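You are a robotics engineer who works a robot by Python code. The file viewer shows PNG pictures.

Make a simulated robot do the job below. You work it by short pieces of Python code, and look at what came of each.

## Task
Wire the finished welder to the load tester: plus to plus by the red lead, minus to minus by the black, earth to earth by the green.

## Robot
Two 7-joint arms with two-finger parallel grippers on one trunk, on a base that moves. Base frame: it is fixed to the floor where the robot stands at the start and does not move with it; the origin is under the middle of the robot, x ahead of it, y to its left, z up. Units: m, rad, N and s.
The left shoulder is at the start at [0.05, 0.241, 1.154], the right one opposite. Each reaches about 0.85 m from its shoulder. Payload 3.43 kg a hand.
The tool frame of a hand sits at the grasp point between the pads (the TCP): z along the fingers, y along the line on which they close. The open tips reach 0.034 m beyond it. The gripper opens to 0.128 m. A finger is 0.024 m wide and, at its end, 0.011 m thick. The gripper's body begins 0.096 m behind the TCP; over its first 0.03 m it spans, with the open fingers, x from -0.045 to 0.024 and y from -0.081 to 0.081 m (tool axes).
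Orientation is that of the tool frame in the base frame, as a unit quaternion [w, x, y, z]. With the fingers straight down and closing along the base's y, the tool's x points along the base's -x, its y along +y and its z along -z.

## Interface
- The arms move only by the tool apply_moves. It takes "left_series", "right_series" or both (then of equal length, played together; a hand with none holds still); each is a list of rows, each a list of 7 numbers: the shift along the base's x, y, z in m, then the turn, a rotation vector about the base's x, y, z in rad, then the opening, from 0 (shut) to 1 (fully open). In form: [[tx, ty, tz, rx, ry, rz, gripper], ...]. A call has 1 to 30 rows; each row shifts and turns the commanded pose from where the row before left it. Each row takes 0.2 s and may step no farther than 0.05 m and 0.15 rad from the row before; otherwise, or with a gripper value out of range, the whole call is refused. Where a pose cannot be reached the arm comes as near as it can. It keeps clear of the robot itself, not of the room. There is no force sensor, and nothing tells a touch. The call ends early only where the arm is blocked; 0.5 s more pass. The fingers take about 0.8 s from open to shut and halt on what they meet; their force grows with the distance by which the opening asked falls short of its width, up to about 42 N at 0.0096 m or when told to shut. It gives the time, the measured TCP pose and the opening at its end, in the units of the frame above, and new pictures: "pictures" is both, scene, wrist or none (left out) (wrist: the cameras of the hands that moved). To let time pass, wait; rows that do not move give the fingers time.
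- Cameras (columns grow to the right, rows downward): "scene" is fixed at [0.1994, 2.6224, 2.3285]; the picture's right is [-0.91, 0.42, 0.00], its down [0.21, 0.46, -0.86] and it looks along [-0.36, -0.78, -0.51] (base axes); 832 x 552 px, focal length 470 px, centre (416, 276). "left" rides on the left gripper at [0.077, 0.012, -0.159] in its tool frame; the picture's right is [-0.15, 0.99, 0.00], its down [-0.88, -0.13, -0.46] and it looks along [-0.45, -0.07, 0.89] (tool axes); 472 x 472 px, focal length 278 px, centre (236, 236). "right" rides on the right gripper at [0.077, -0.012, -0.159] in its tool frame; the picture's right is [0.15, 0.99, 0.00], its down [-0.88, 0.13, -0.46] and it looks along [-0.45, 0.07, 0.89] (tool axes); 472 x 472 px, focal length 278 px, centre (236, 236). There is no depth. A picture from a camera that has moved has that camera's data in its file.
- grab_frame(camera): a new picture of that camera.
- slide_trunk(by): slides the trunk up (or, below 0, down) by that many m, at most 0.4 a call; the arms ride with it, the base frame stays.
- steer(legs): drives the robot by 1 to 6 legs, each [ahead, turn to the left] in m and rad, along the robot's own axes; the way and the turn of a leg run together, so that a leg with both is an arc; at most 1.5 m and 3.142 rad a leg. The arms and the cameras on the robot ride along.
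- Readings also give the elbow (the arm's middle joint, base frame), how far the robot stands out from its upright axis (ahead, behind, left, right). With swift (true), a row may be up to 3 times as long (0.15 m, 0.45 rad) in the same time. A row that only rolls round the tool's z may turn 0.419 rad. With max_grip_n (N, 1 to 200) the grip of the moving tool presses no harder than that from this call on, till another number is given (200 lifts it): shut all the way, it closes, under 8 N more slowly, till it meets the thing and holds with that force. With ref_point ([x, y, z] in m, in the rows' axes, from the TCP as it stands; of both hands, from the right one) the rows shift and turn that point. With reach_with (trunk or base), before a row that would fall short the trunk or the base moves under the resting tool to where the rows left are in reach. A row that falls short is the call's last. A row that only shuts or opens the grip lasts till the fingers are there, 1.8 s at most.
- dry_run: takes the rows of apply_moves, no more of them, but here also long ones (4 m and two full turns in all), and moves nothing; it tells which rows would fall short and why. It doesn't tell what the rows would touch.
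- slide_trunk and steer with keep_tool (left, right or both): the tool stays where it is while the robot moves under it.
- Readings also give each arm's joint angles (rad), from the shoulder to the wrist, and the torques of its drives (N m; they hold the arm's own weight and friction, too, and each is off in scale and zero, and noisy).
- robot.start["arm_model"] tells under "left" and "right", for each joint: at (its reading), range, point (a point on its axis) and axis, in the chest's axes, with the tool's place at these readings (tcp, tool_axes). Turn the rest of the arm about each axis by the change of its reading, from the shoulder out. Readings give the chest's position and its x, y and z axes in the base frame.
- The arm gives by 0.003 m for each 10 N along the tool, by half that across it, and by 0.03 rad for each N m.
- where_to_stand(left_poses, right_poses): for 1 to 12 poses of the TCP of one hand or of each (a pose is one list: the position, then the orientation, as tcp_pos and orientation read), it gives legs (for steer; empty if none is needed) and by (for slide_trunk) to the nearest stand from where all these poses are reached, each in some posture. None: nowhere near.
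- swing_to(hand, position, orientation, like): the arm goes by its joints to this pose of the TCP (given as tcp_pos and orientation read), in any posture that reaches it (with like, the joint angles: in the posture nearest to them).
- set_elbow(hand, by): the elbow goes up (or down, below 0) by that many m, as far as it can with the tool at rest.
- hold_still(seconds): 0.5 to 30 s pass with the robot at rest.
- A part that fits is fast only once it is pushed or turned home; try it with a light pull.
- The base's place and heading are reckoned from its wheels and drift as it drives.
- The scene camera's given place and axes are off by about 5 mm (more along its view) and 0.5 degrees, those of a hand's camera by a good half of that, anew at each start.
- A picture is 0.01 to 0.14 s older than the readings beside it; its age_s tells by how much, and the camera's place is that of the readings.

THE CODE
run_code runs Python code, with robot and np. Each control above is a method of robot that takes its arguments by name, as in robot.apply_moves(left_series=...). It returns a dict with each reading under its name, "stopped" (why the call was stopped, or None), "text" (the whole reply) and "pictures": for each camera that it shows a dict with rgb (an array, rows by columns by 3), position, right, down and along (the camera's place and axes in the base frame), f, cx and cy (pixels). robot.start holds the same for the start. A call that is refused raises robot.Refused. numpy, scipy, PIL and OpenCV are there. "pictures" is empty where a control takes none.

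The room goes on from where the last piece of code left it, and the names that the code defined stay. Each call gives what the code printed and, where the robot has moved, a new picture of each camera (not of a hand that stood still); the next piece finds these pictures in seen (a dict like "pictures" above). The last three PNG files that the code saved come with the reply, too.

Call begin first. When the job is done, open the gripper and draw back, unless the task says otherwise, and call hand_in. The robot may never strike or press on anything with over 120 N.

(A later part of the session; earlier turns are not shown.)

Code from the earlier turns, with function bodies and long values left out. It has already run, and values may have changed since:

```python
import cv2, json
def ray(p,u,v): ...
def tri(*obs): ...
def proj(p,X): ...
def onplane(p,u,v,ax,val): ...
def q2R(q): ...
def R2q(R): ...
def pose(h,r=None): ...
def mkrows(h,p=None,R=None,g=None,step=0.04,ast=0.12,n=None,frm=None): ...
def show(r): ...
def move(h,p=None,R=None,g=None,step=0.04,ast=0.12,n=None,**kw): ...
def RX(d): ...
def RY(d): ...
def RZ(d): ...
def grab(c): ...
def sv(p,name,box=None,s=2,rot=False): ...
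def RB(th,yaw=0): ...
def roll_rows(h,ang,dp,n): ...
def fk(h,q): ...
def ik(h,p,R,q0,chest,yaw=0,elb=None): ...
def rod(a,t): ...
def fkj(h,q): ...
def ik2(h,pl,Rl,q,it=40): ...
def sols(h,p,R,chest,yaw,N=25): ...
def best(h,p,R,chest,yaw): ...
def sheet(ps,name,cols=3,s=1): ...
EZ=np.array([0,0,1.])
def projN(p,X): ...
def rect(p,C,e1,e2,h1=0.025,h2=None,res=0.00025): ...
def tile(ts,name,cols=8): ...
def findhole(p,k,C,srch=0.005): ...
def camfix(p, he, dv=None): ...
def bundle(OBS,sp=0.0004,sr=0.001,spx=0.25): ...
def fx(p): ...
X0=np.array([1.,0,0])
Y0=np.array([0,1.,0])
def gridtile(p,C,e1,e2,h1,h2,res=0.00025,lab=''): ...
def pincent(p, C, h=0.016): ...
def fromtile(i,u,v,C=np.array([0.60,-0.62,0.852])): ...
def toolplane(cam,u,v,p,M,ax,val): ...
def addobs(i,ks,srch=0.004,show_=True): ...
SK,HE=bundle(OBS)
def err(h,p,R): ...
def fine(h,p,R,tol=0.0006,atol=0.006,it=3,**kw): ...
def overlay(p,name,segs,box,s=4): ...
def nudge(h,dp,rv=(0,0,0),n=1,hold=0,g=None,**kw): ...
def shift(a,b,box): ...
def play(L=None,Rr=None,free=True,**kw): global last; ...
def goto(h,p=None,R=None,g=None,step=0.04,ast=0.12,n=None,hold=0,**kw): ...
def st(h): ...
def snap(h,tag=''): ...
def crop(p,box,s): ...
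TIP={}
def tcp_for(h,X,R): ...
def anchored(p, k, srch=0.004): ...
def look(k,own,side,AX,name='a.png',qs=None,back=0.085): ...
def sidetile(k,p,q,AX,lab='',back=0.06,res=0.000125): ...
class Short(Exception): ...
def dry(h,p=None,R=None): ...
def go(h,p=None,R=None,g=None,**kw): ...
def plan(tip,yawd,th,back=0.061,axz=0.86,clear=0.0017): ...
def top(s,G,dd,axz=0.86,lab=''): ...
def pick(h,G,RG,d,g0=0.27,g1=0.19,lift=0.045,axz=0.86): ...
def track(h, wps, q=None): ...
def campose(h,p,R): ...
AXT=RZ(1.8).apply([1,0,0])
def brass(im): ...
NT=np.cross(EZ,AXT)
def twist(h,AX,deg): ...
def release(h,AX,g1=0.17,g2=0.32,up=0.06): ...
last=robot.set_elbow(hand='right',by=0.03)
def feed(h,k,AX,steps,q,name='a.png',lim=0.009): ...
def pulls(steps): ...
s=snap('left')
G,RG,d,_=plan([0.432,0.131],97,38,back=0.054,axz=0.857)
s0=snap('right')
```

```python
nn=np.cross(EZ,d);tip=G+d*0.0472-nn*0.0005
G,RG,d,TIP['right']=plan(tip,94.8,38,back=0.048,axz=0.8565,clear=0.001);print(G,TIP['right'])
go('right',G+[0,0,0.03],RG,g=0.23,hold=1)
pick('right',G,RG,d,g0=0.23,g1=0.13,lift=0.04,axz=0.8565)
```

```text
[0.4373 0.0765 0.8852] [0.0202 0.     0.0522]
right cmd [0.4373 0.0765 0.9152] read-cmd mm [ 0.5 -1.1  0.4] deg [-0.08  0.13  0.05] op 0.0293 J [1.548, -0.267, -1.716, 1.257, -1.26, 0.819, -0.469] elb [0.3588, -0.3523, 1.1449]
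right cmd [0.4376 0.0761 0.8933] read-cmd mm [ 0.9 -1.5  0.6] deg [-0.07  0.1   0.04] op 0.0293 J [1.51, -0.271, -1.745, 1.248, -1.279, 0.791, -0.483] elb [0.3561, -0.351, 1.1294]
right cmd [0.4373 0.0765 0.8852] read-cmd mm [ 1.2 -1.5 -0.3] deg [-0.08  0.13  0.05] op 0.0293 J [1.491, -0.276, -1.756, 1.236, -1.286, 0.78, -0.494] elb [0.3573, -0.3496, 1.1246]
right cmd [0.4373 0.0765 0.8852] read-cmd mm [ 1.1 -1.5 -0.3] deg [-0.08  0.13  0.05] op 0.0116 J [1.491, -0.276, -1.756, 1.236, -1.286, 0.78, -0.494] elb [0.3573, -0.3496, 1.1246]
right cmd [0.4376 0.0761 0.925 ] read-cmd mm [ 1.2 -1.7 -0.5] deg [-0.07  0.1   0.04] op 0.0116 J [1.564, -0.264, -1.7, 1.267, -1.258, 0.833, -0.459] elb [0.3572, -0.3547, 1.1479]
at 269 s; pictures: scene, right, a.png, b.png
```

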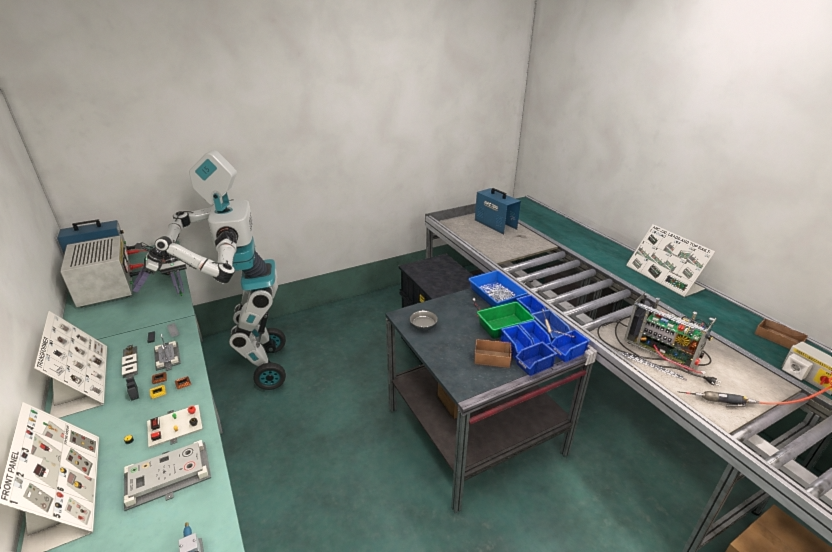

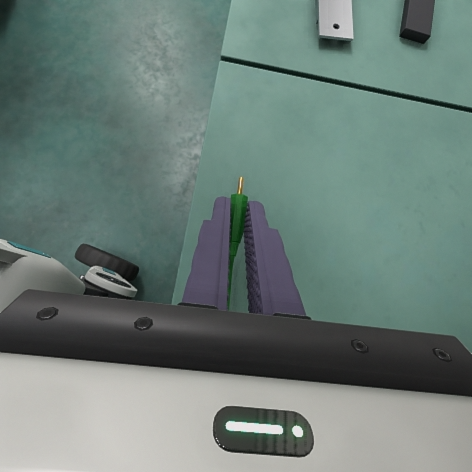

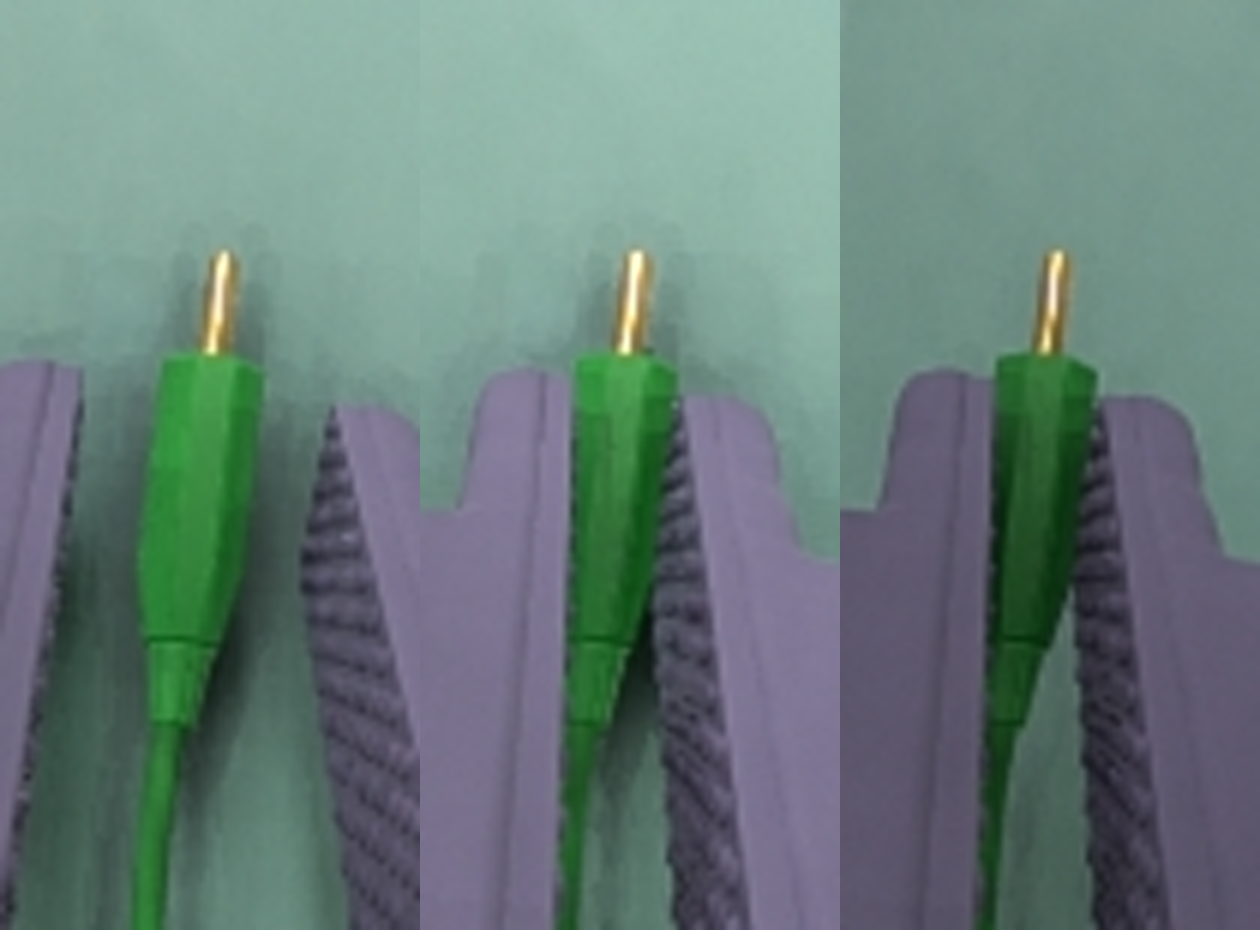

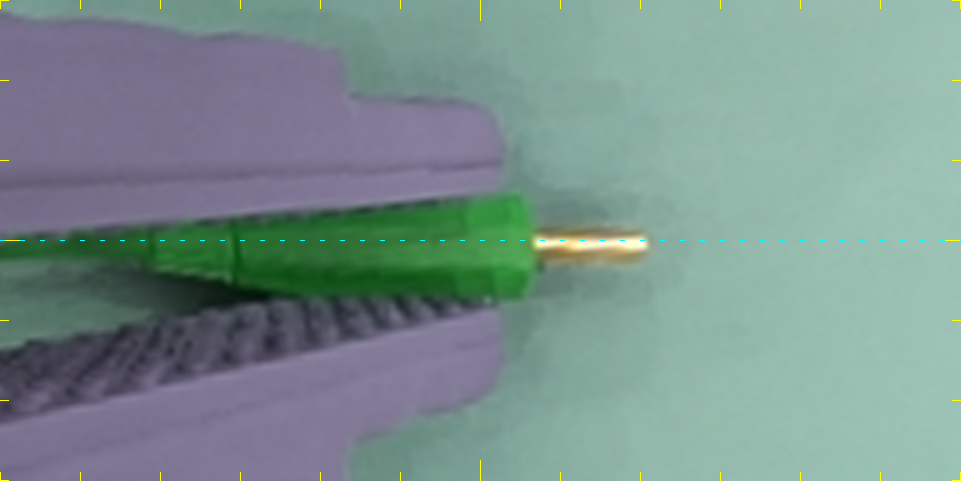

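```python
TIP['right']=RG.inv().apply(d*0.051+[0,0,-0.0287])
RI=RB(38,1.3)
go('right',[0.49,0.02,0.98],RB(38,70),step=0.02,ast=0.08)
go('right',[0.57,-0.08,0.97],RB(38,25),step=0.02,ast=0.08)
go('right',tcp_for('right',SK['TE']-AXT*0.02,RI),RI,step=0.015,ast=0.08,hold=1)
for p,R in [([0.615,-0.02,0.925],RB(72,-60)),([0.61,-0.03,0.92],RB(75,-55))]:
    track('left',[([0.58,0.15,1.03],RB(55,-35)),(p,R)]);c=campose('left',p,R);print('cam',c['position'],proj(c,SK['TE']))
sv(grab('scene'),'b.png',(100,200,240,340),6)
```

```text
right cmd [0.4899 0.0201 0.9799] read-cmd mm [-0.4  0.5 -0.4] deg [0.33 0.04 0.11] op 0.0116 J [1.81, -0.11, -1.775, 1.484, -1.408, 0.705, 0.166] elb [0.3527, -0.4018, 1.2181]
right cmd [ 0.5699 -0.08    0.9702] read-cmd mm [-0.2 -0.   0.6] deg [ 0.1  -0.29  0.05] op 0.0116 J [1.993, -0.101, -1.998, 1.567, -1.806, 0.787, 1.244] elb [0.3363, -0.3981, 1.271]
right cmd [ 0.6117 -0.1355  0.9329] read-cmd mm [-1.2  1.8  0.4] deg [-0.1   0.06  0.09] op 0.0116 J [1.929, -0.176, -2.096, 1.422, -1.847, 0.941, 1.571] elb [0.3465, -0.3824, 1.251]
[0.58 0.15 1.03] [ 2.35  1.9  -2.15  2.14 -1.57  0.88 -0.12] elb [0.159 0.386 1.088] wrist [0.422 0.261 1.165] min elb y 0
[ 0.615 -0.02   0.925] [ 1.42  1.32 -1.91  1.85  0.3   0.27 -2.15] elb [0.301 0.352 1.133] wrist [0.503 0.174 0.998] min elb y 0
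cam [0.5413 0.0826 1.0478] [230.8449 157.6853]
[0.58 0.15 1.03] [ 2.35  1.9  -2.15  2.14 -1.57  0.88 -0.12] elb [0.159 0.386 1.088] wrist [0.422 0.261 1.165] min elb y 0
[ 0.61 -0.03  0.92] [ 0.68  1.3  -1.13  1.93  0.07  0.12 -2.04] elb [0.277 0.355 1.081] wrist [0.479 0.157 0.981] min elb y 0
cam [0.5241 0.0709 1.036 ] [233.0094 162.2197]
at 275 s; pictures: scene, right, b.png
```

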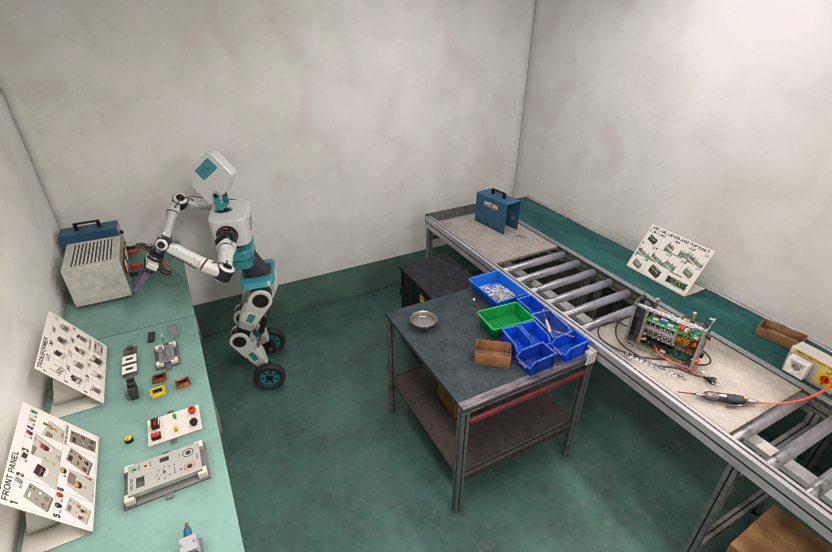

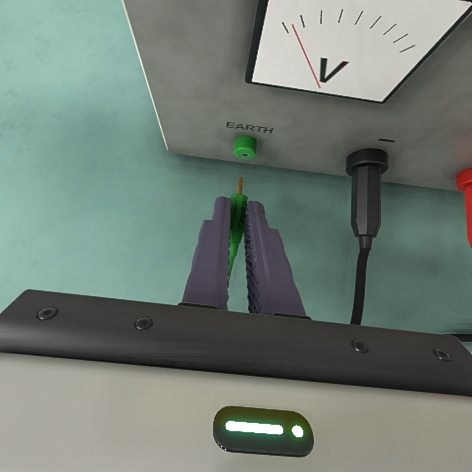

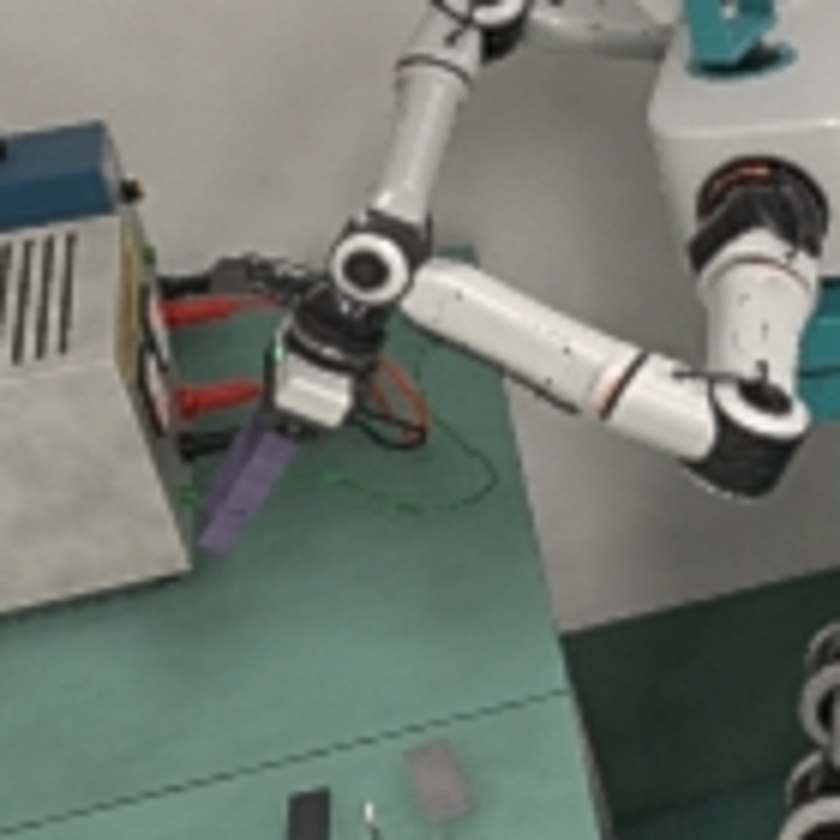

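```python
p,R=[0.635,-0.03,0.925],RB(60,-66)
track('left',[([0.59,0.12,1.03],RB(48,-35)),(p,R)]);c=campose('left',p,R);print('cam',c['position'],proj(c,SK['TE']))
go('left',[0.59,0.12,1.03],RB(48,-35),g=0.05)
go('left',p,R,step=0.025,hold=1)
def brass(im):
    f=im.astype(np.float32);R_,G_,B_=f[...,0],f[...,1],f[...,2]
    w=np.clip((R_-G_*0.92)/(0.12*G_+4),0,1)*np.clip((G_-B_-4)/10,0,1)*(G_>0.55*R_)
    m=cv2.morphologyEx((w>0.3).astype(np.uint8),cv2.MORPH_OPEN,np.ones((11,21),np.uint8))
    n,lab,stt,_=cv2.connectedComponentsWithStats(m)
    if n<2: return w*0
    m=(lab==1+stt[1:,4].argmax()).astype(np.uint8)
    xs=np.where(m.any(0))[0];m=cv2.dilate(m,np.ones((31,1),np.uint8));m[:,:xs[0]+10]=0;m[:,xs[-1]-10:]=0
    return w*m
a=snap('right');b=snap('left');e,cams=look('TE',a,b,AXT)
```

```text
[0.59 0.12 1.03] [ 2.29  1.7  -2.11  2.13 -1.6   0.92  0.07] elb [0.202 0.387 1.132] wrist [0.446 0.221 1.188] min elb y 0
[ 0.635 -0.03   0.925] [ 1.61  1.2  -1.97  1.73 -0.54  0.4  -1.26] elb [0.333 0.332 1.151] wrist [0.552 0.157 1.043] min elb y 0
cam [0.5839 0.0539 1.0712] [227.6915 142.9836]
left cmd [0.5895 0.1202 1.0299] read-cmd mm [-2.1  0.6 -0.5] deg [-0.05 -0.   -0.05] op 0.0071 J [2.311, 1.705, -2.129, 2.133, -1.6, 0.935, 0.065] elb [0.2006, 0.3891, 1.1284]
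left cmd [ 0.635  -0.0303  0.9253] read-cmd mm [-0.1 -1.1  1.2] deg [-0.   -0.08 -0.01] op 0.0071 J [1.583, 1.211, -1.93, 1.744, -0.593, 0.405, -1.206] elb [0.333, 0.332, 1.1448]
top: left offset 1.83 pin centre along -26.8 cc 0.6
side: up offset -1.51 pin centre along -25.9 cc 0.83
pin is left, up (mm): [1.84 0.09]
at 279 s; pictures: scene, left, a.png
```

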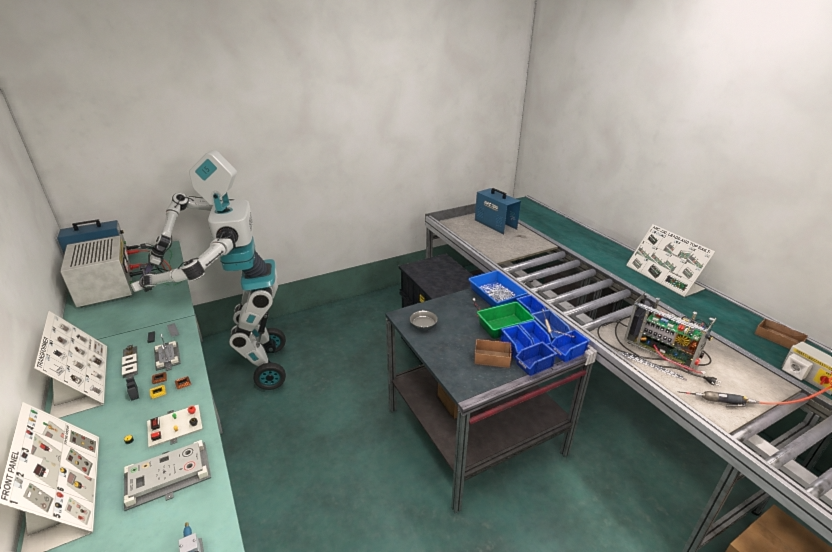

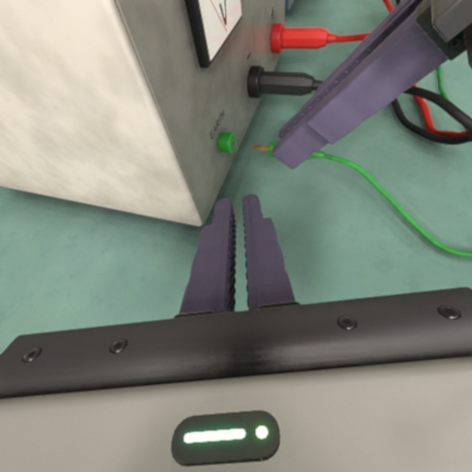

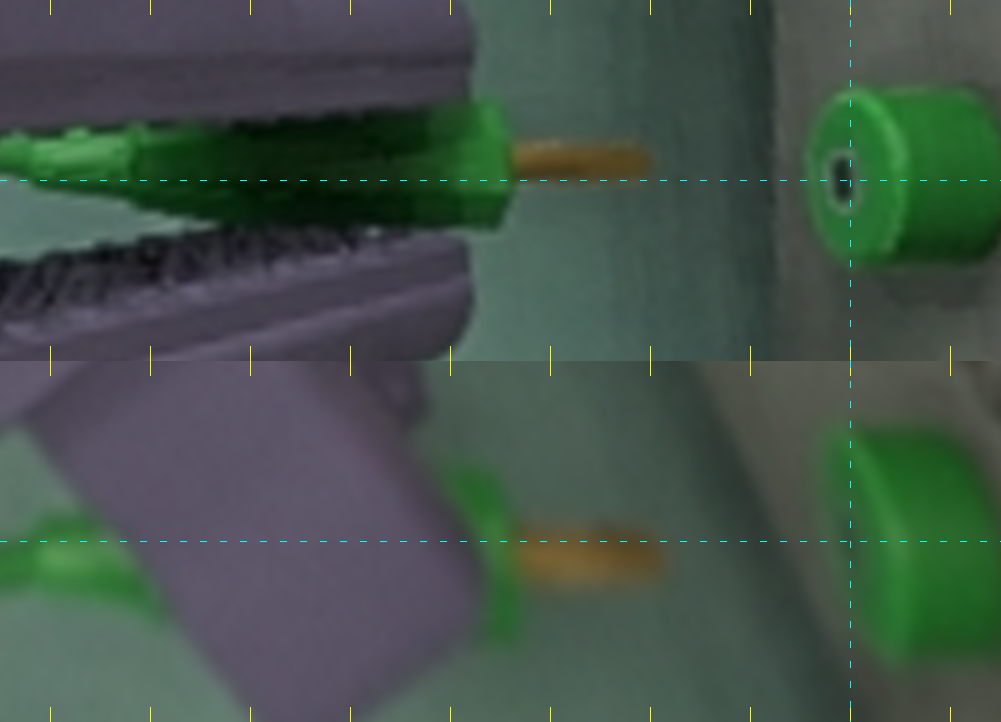

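```python
def lookE(k,own,side,AX,name='a.png',back=0.06):
    N=np.cross(EZ,AX);C=SK[k];res=0.00007;out=[];ts=[];cams=[]
    for j,(p,e2) in enumerate(((own,-N),(side,-EZ))):
        q,cc=anchored(p,k,0.007) if j==0 else (fx(p),0);cams.append(q)
        cx=(0.018-back)/2;h1=(0.018+back)/2
        t=rect(q,C+AX*cx,AX,e2,h1,0.017,res).copy();H,W=t.shape[:2];x0=(W-1)/2-cx/res
        f=t.astype(np.float32);gm=(f[...,1]-0.5*(f[...,0]+f[...,2]))/(f.sum(2)+10)
        prof=gm[:,int(x0+0.0055/res):int(x0+0.0085/res)].mean(1);lo=min(prof[:15].mean(),prof[-15:].mean());hi=np.median(prof[prof>0.6*prof.max()])
        idx=np.where(prof>(lo+hi)/2)[0];yc=(idx[0]+idx[-1])/2
        t2=cv2.resize(t,None,fx=0.7,fy=0.7);w=brass(t2);w[:,int((x0-10)*0.7):]=0
        yy,xx=np.mgrid[:w.shape[0],:w.shape[1]];yp=((w*yy).sum()/max(w.sum(),1e-6)+0.5)/0.7-0.5
        off=-(yp-yc)*res*1000;print(['top','side'][j],'pin vs outline',round(off,2),'pin vs line',round(-(yp-(H-1)/2)*res*1000,2),'socket width',round((idx[-1]-idx[0])*res*1000,1),'cc',round(cc,2))
        out.append(off if j else -(yp-(H-1)/2)*res*1000)
        for x in range(0,W,20): cv2.line(t,(x,int(yc)),(x+5,int(yc)),(0,255,255),1);cv2.line(t,(x+10,int(yp)),(x+13,int(yp)),(255,0,255),1)
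        for m in range(-8,2): x=int(round(x0+m*0.01/res));cv2.line(t,(x,0),(x,14),(255,255,0),1)
        ts.append(t)
    tile(ts,name,1)
    o1=cams[0]['position']-C;o2=cams[1]['position']-C
    A=np.array([[1,-(o1@N)/(o1@EZ)],[-(o2@EZ)/(o2@N),1]]);e=np.linalg.solve(A,out);print('pin is left, up (mm):',e.round(2))
    return e/1000,cams
nudge('right',AXT*0.013-NT*0.0017,n=3,hold=2);st('right')
a=snap('right');b=snap('left');e,cams=lookE('TE',a,b,AXT)
```

```text
right cmd [ 0.6247 -0.1368  0.9329] read-cmd mm [-0.9  0.8  0. ] deg [-0.21  0.17  0.05] op 0.0116 J [1.913, -0.18, -2.091, 1.367, -1.826, 0.932, 1.513] elb [0.3463, -0.38, 1.2444]
top pin vs outline -0.76 pin vs line -0.69 socket width 16.9 cc 0.91
side pin vs outline 1.04 pin vs line 0.76 socket width 22.1 cc 0
pin is left, up (mm): [-0.66  0.47]
at 280 s; pictures: scene, right, a.png
```

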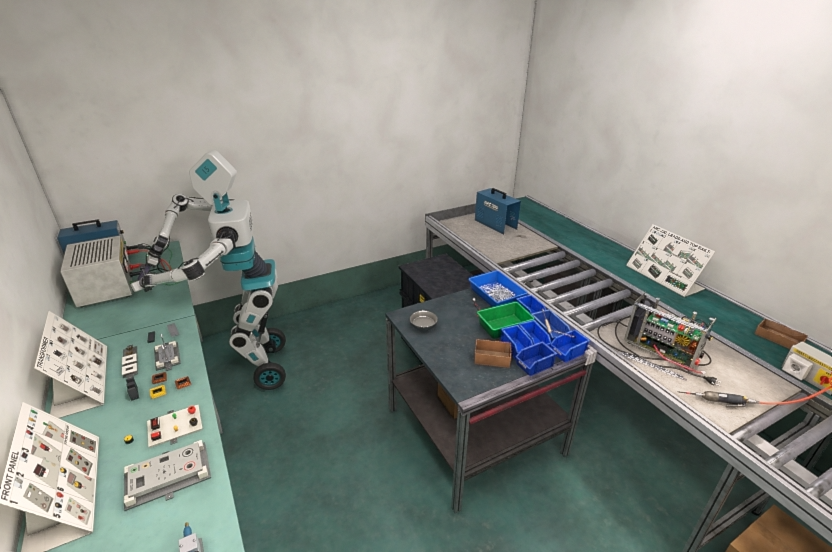

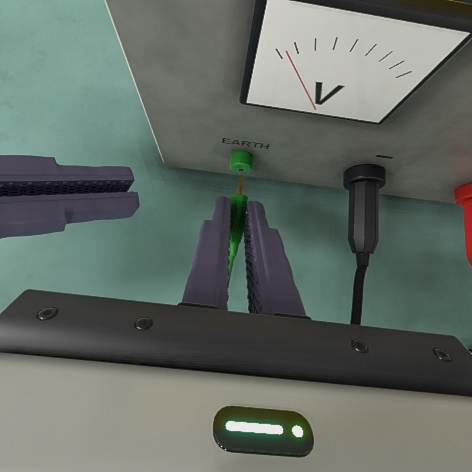

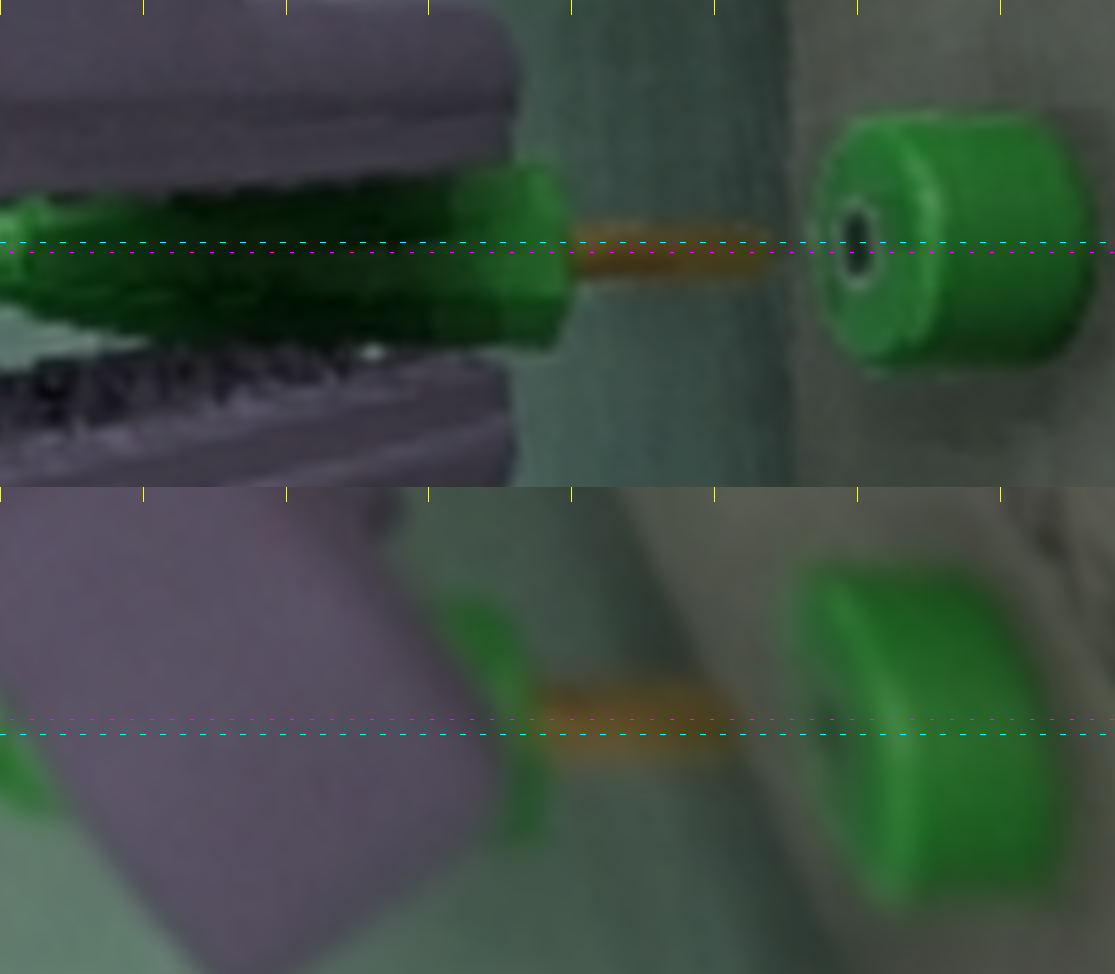

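```python
nudge('right',AXT*0.003+NT*0.0005-EZ*0.0002,hold=2)
a=snap('right');b=snap('left');e,cams=lookE('TE',a,b,AXT)
```

```text
top pin vs outline 0.2 pin vs line 0.58 socket width 16.7 cc 0.87
side pin vs outline 0.19 pin vs line -0.16 socket width 22.1 cc 0
pin is left, up (mm): [0.64 0.74]
at 280 s; pictures: scene, a.png
```

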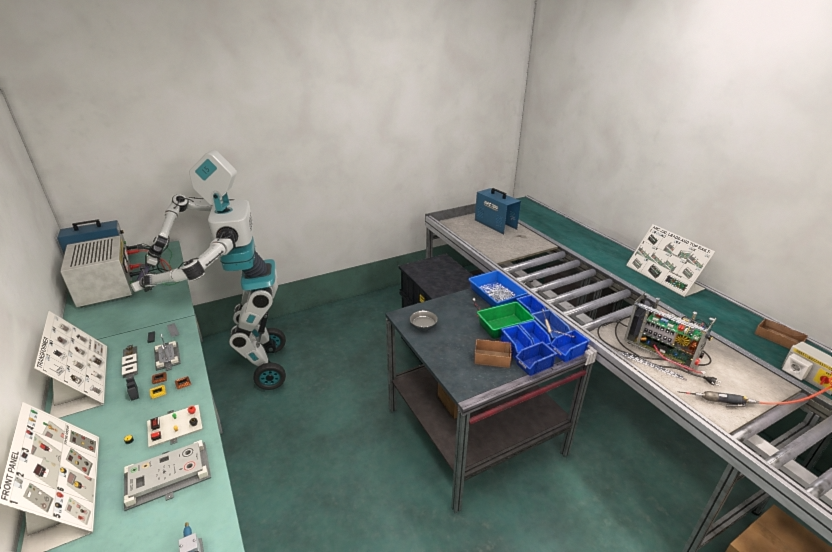

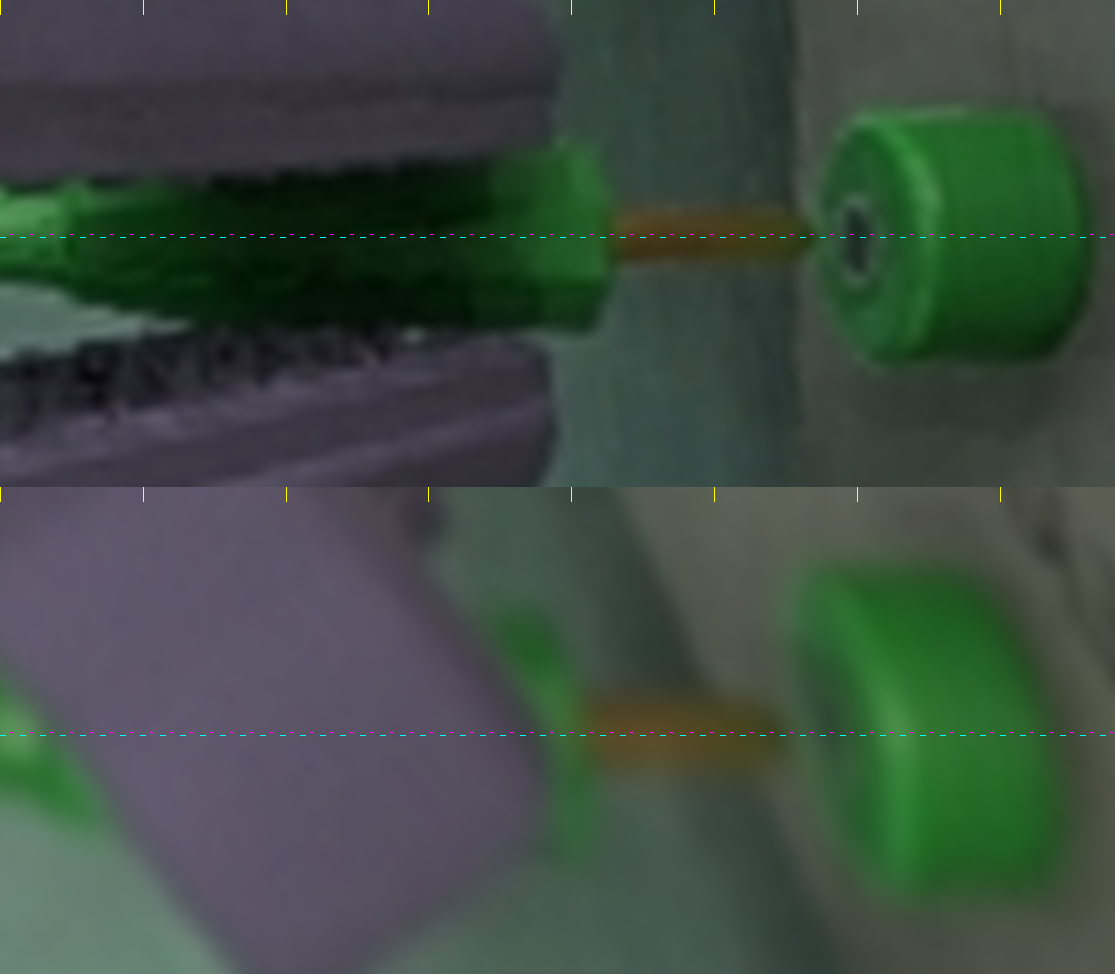

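```python
nudge('right',AXT*0.001-NT*0.00015-EZ*0.0002,hold=1)
feed('right','TE',AXT,[0.003,0.003,0.003,0.003],cams[1],lim=0.005)
```

```text
cmd depth -0.3 read depth -1.0 lag [-0.7 -0.9  0.6] tq [-2.17, -0.68, -0.21, -0.03] op 0.0116
cmd depth 2.7 read depth 2.3 lag [-0.4  0.9  2.9] tq [-2.98, -0.66, 0.18, -0.06] op 0.0116
cmd depth 5.7 read depth 2.9 lag [-2.9  1.5  0.8] tq [-3.47, -0.81, 0.15, 0.0] op 0.0116
cmd depth 8.7 read depth 6.8 lag [-1.9  0.7 -0.2] tq [-3.23, -0.91, 0.07, -0.01] op 0.0116
at 284 s; pictures: scene, right, a.png, b.png
```

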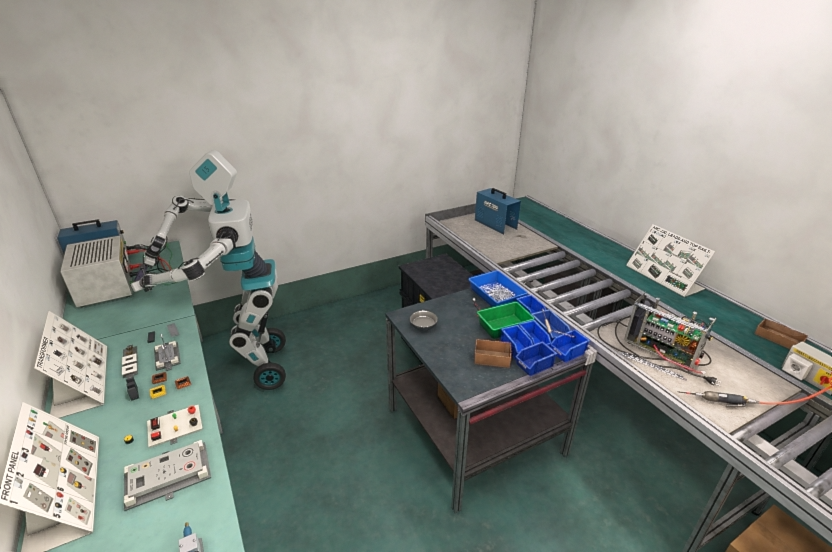

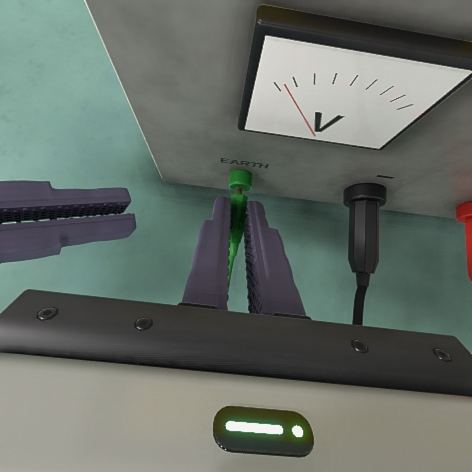

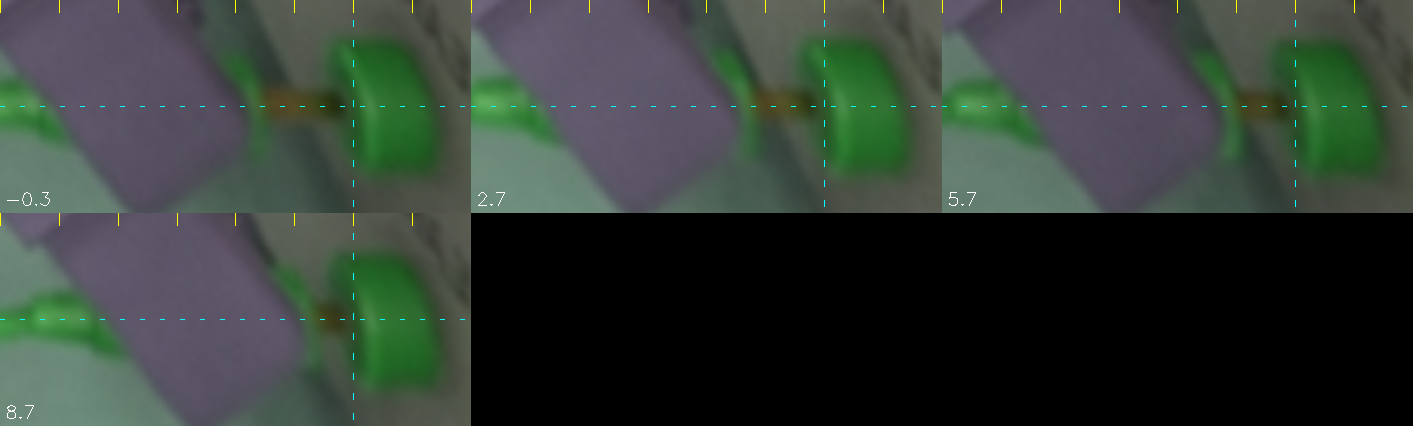

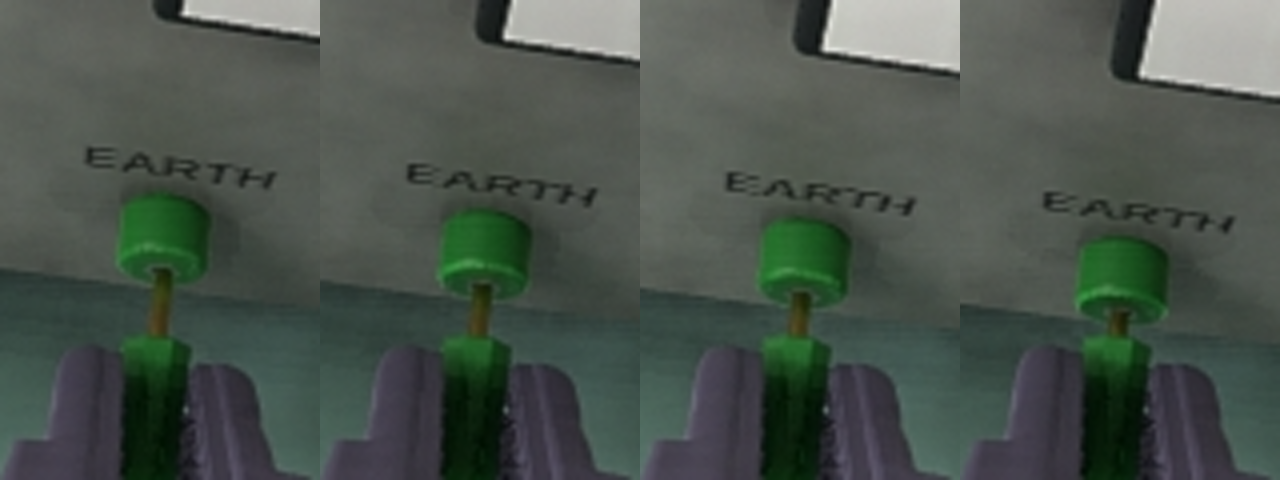

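```python
feed('right','TE',AXT,[0.004,0.003,0.003,0.002,0.002],cams[1],lim=0.007)
```

```text
cmd depth 12.7 read depth 8.8 lag [-4.   1.4  1. ] tq [-3.85, -1.23, -0.17, -0.01] op 0.0116
right OFF TRACK [-4.9  0.8  0.7] [-0.1  0.5  0.1] ["right joints allow a turn about the tool's z of: [2.094, -4.363]"]
cmd depth 15.7 read depth 10.8 lag [-4.9  0.8  0.7] tq [-4.34, -1.78, -0.62, -0.03] op 0.0116
cmd depth 18.7 read depth 14.0 lag [-4.7  0.6  0.7] tq [-4.38, -1.42, -0.45, -0.1] op 0.0116
right OFF TRACK [-6.3  1.9  2. ] [-0.2  0.5  0.1] ["right joints allow a turn about the tool's z of: [2.094, -4.363]"]
cmd depth 20.7 read depth 14.5 lag [-6.3  1.9  2. ] tq [-4.45, -1.74, -0.69, -0.02] op 0.0116
right OFF TRACK [-8.2  1.8  2.1] [-0.2  0.5  0.1] ["right joints allow a turn about the tool's z of: [2.094, -4.363]"]
cmd depth 22.7 read depth 14.6 lag [-8.2  1.8  2.1] tq [-4.96, -2.07, -0.86, 0.0] op 0.0116
guard
at 287 s; pictures: scene, right, a.png, b.png
```

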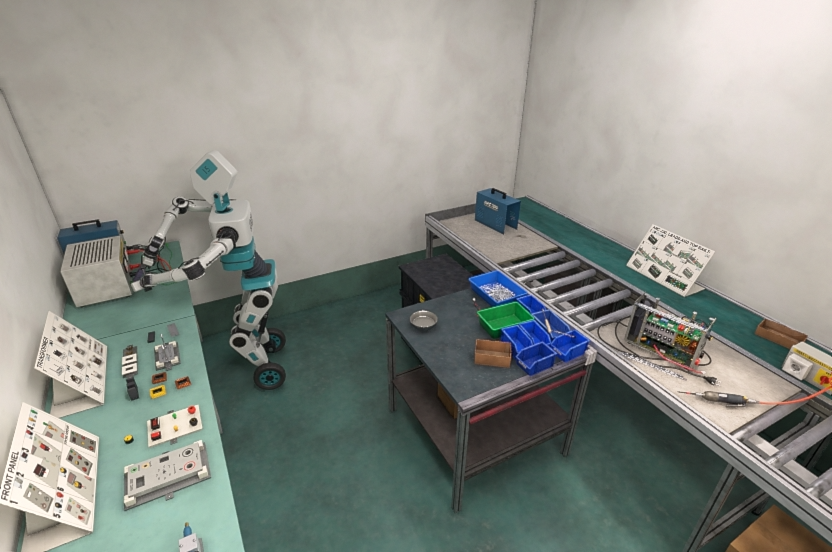

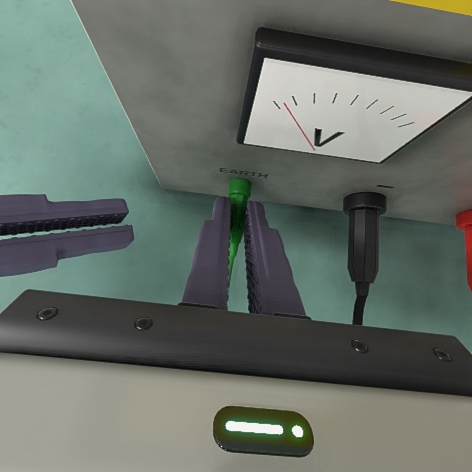

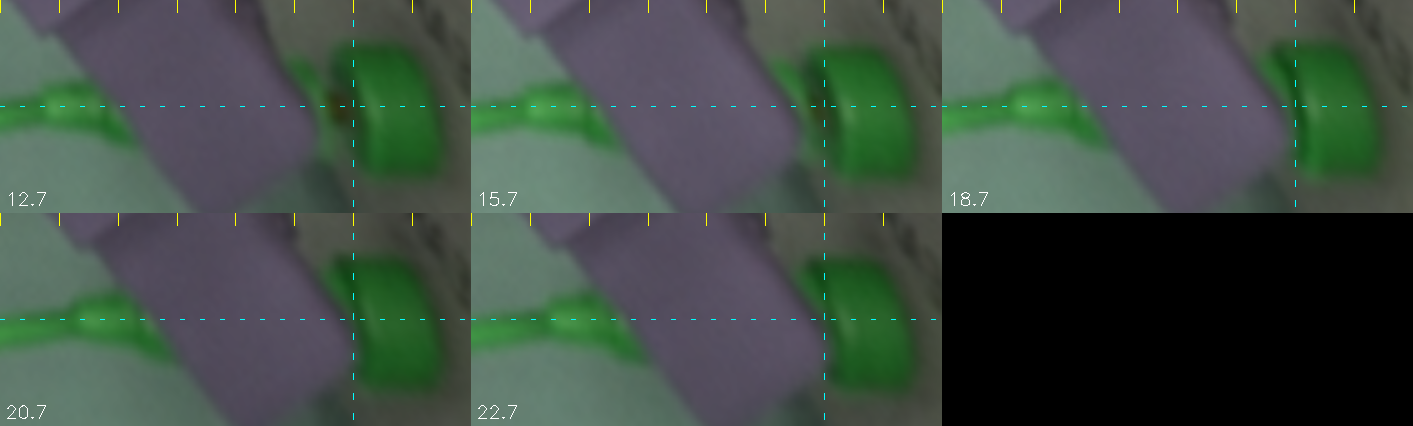

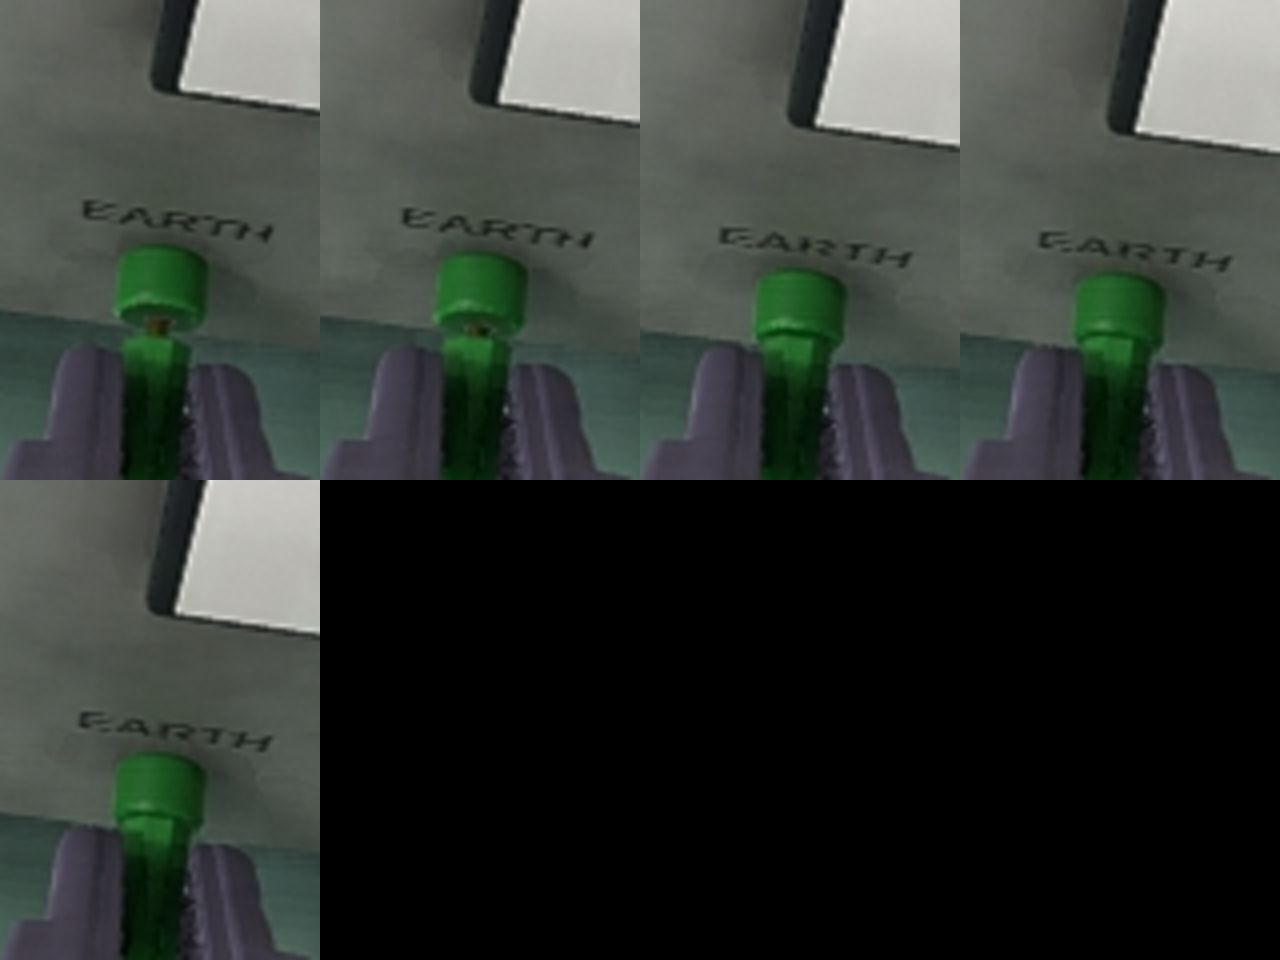

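```python
feed('right','TE',AXT,[-0.007,-0.0035,0.008,-0.005],cams[1],name='c.png')
release('right',AXT,g1=0.11,g2=0.27)
sv(grab('left'),'c.png',(190,40,380,200),6)
```

```text
cmd depth 15.7 read depth 14.4 lag [-1.4  1.9  1.8] tq [-3.37, -0.88, -0.1, -0.08] op 0.0116
cmd depth 12.2 read depth 14.2 lag [1.9 1.8 1.6] tq [-1.97, -0.34, 0.59, 0.0] op 0.0116
right OFF TRACK [-5.8  1.7  1.9] [-0.1  0.3  0.2] ["right joints allow a turn about the tool's z of: [2.094, -4.363]"]
cmd depth 20.2 read depth 14.5 lag [-5.8  1.7  1.9] tq [-4.25, -1.5, -0.28, 0.01] op 0.0116
cmd depth 15.2 read depth 14.3 lag [-1.   1.7  1.6] tq [-3.03, -0.57, 0.3, -0.05] op 0.0116
right cmd [ 0.6322 -0.1364  0.9925] read-cmd mm [-0.  -0.6  0. ] deg [ 0.07 -0.06 -0.07] op 0.0341 J [1.99, -0.148, -2.009, 1.335, -1.717, 0.99, 1.388] elb [0.3369, -0.384, 1.2683]
at 296 s; pictures: scene, right, b.png, a.png, c.png
```

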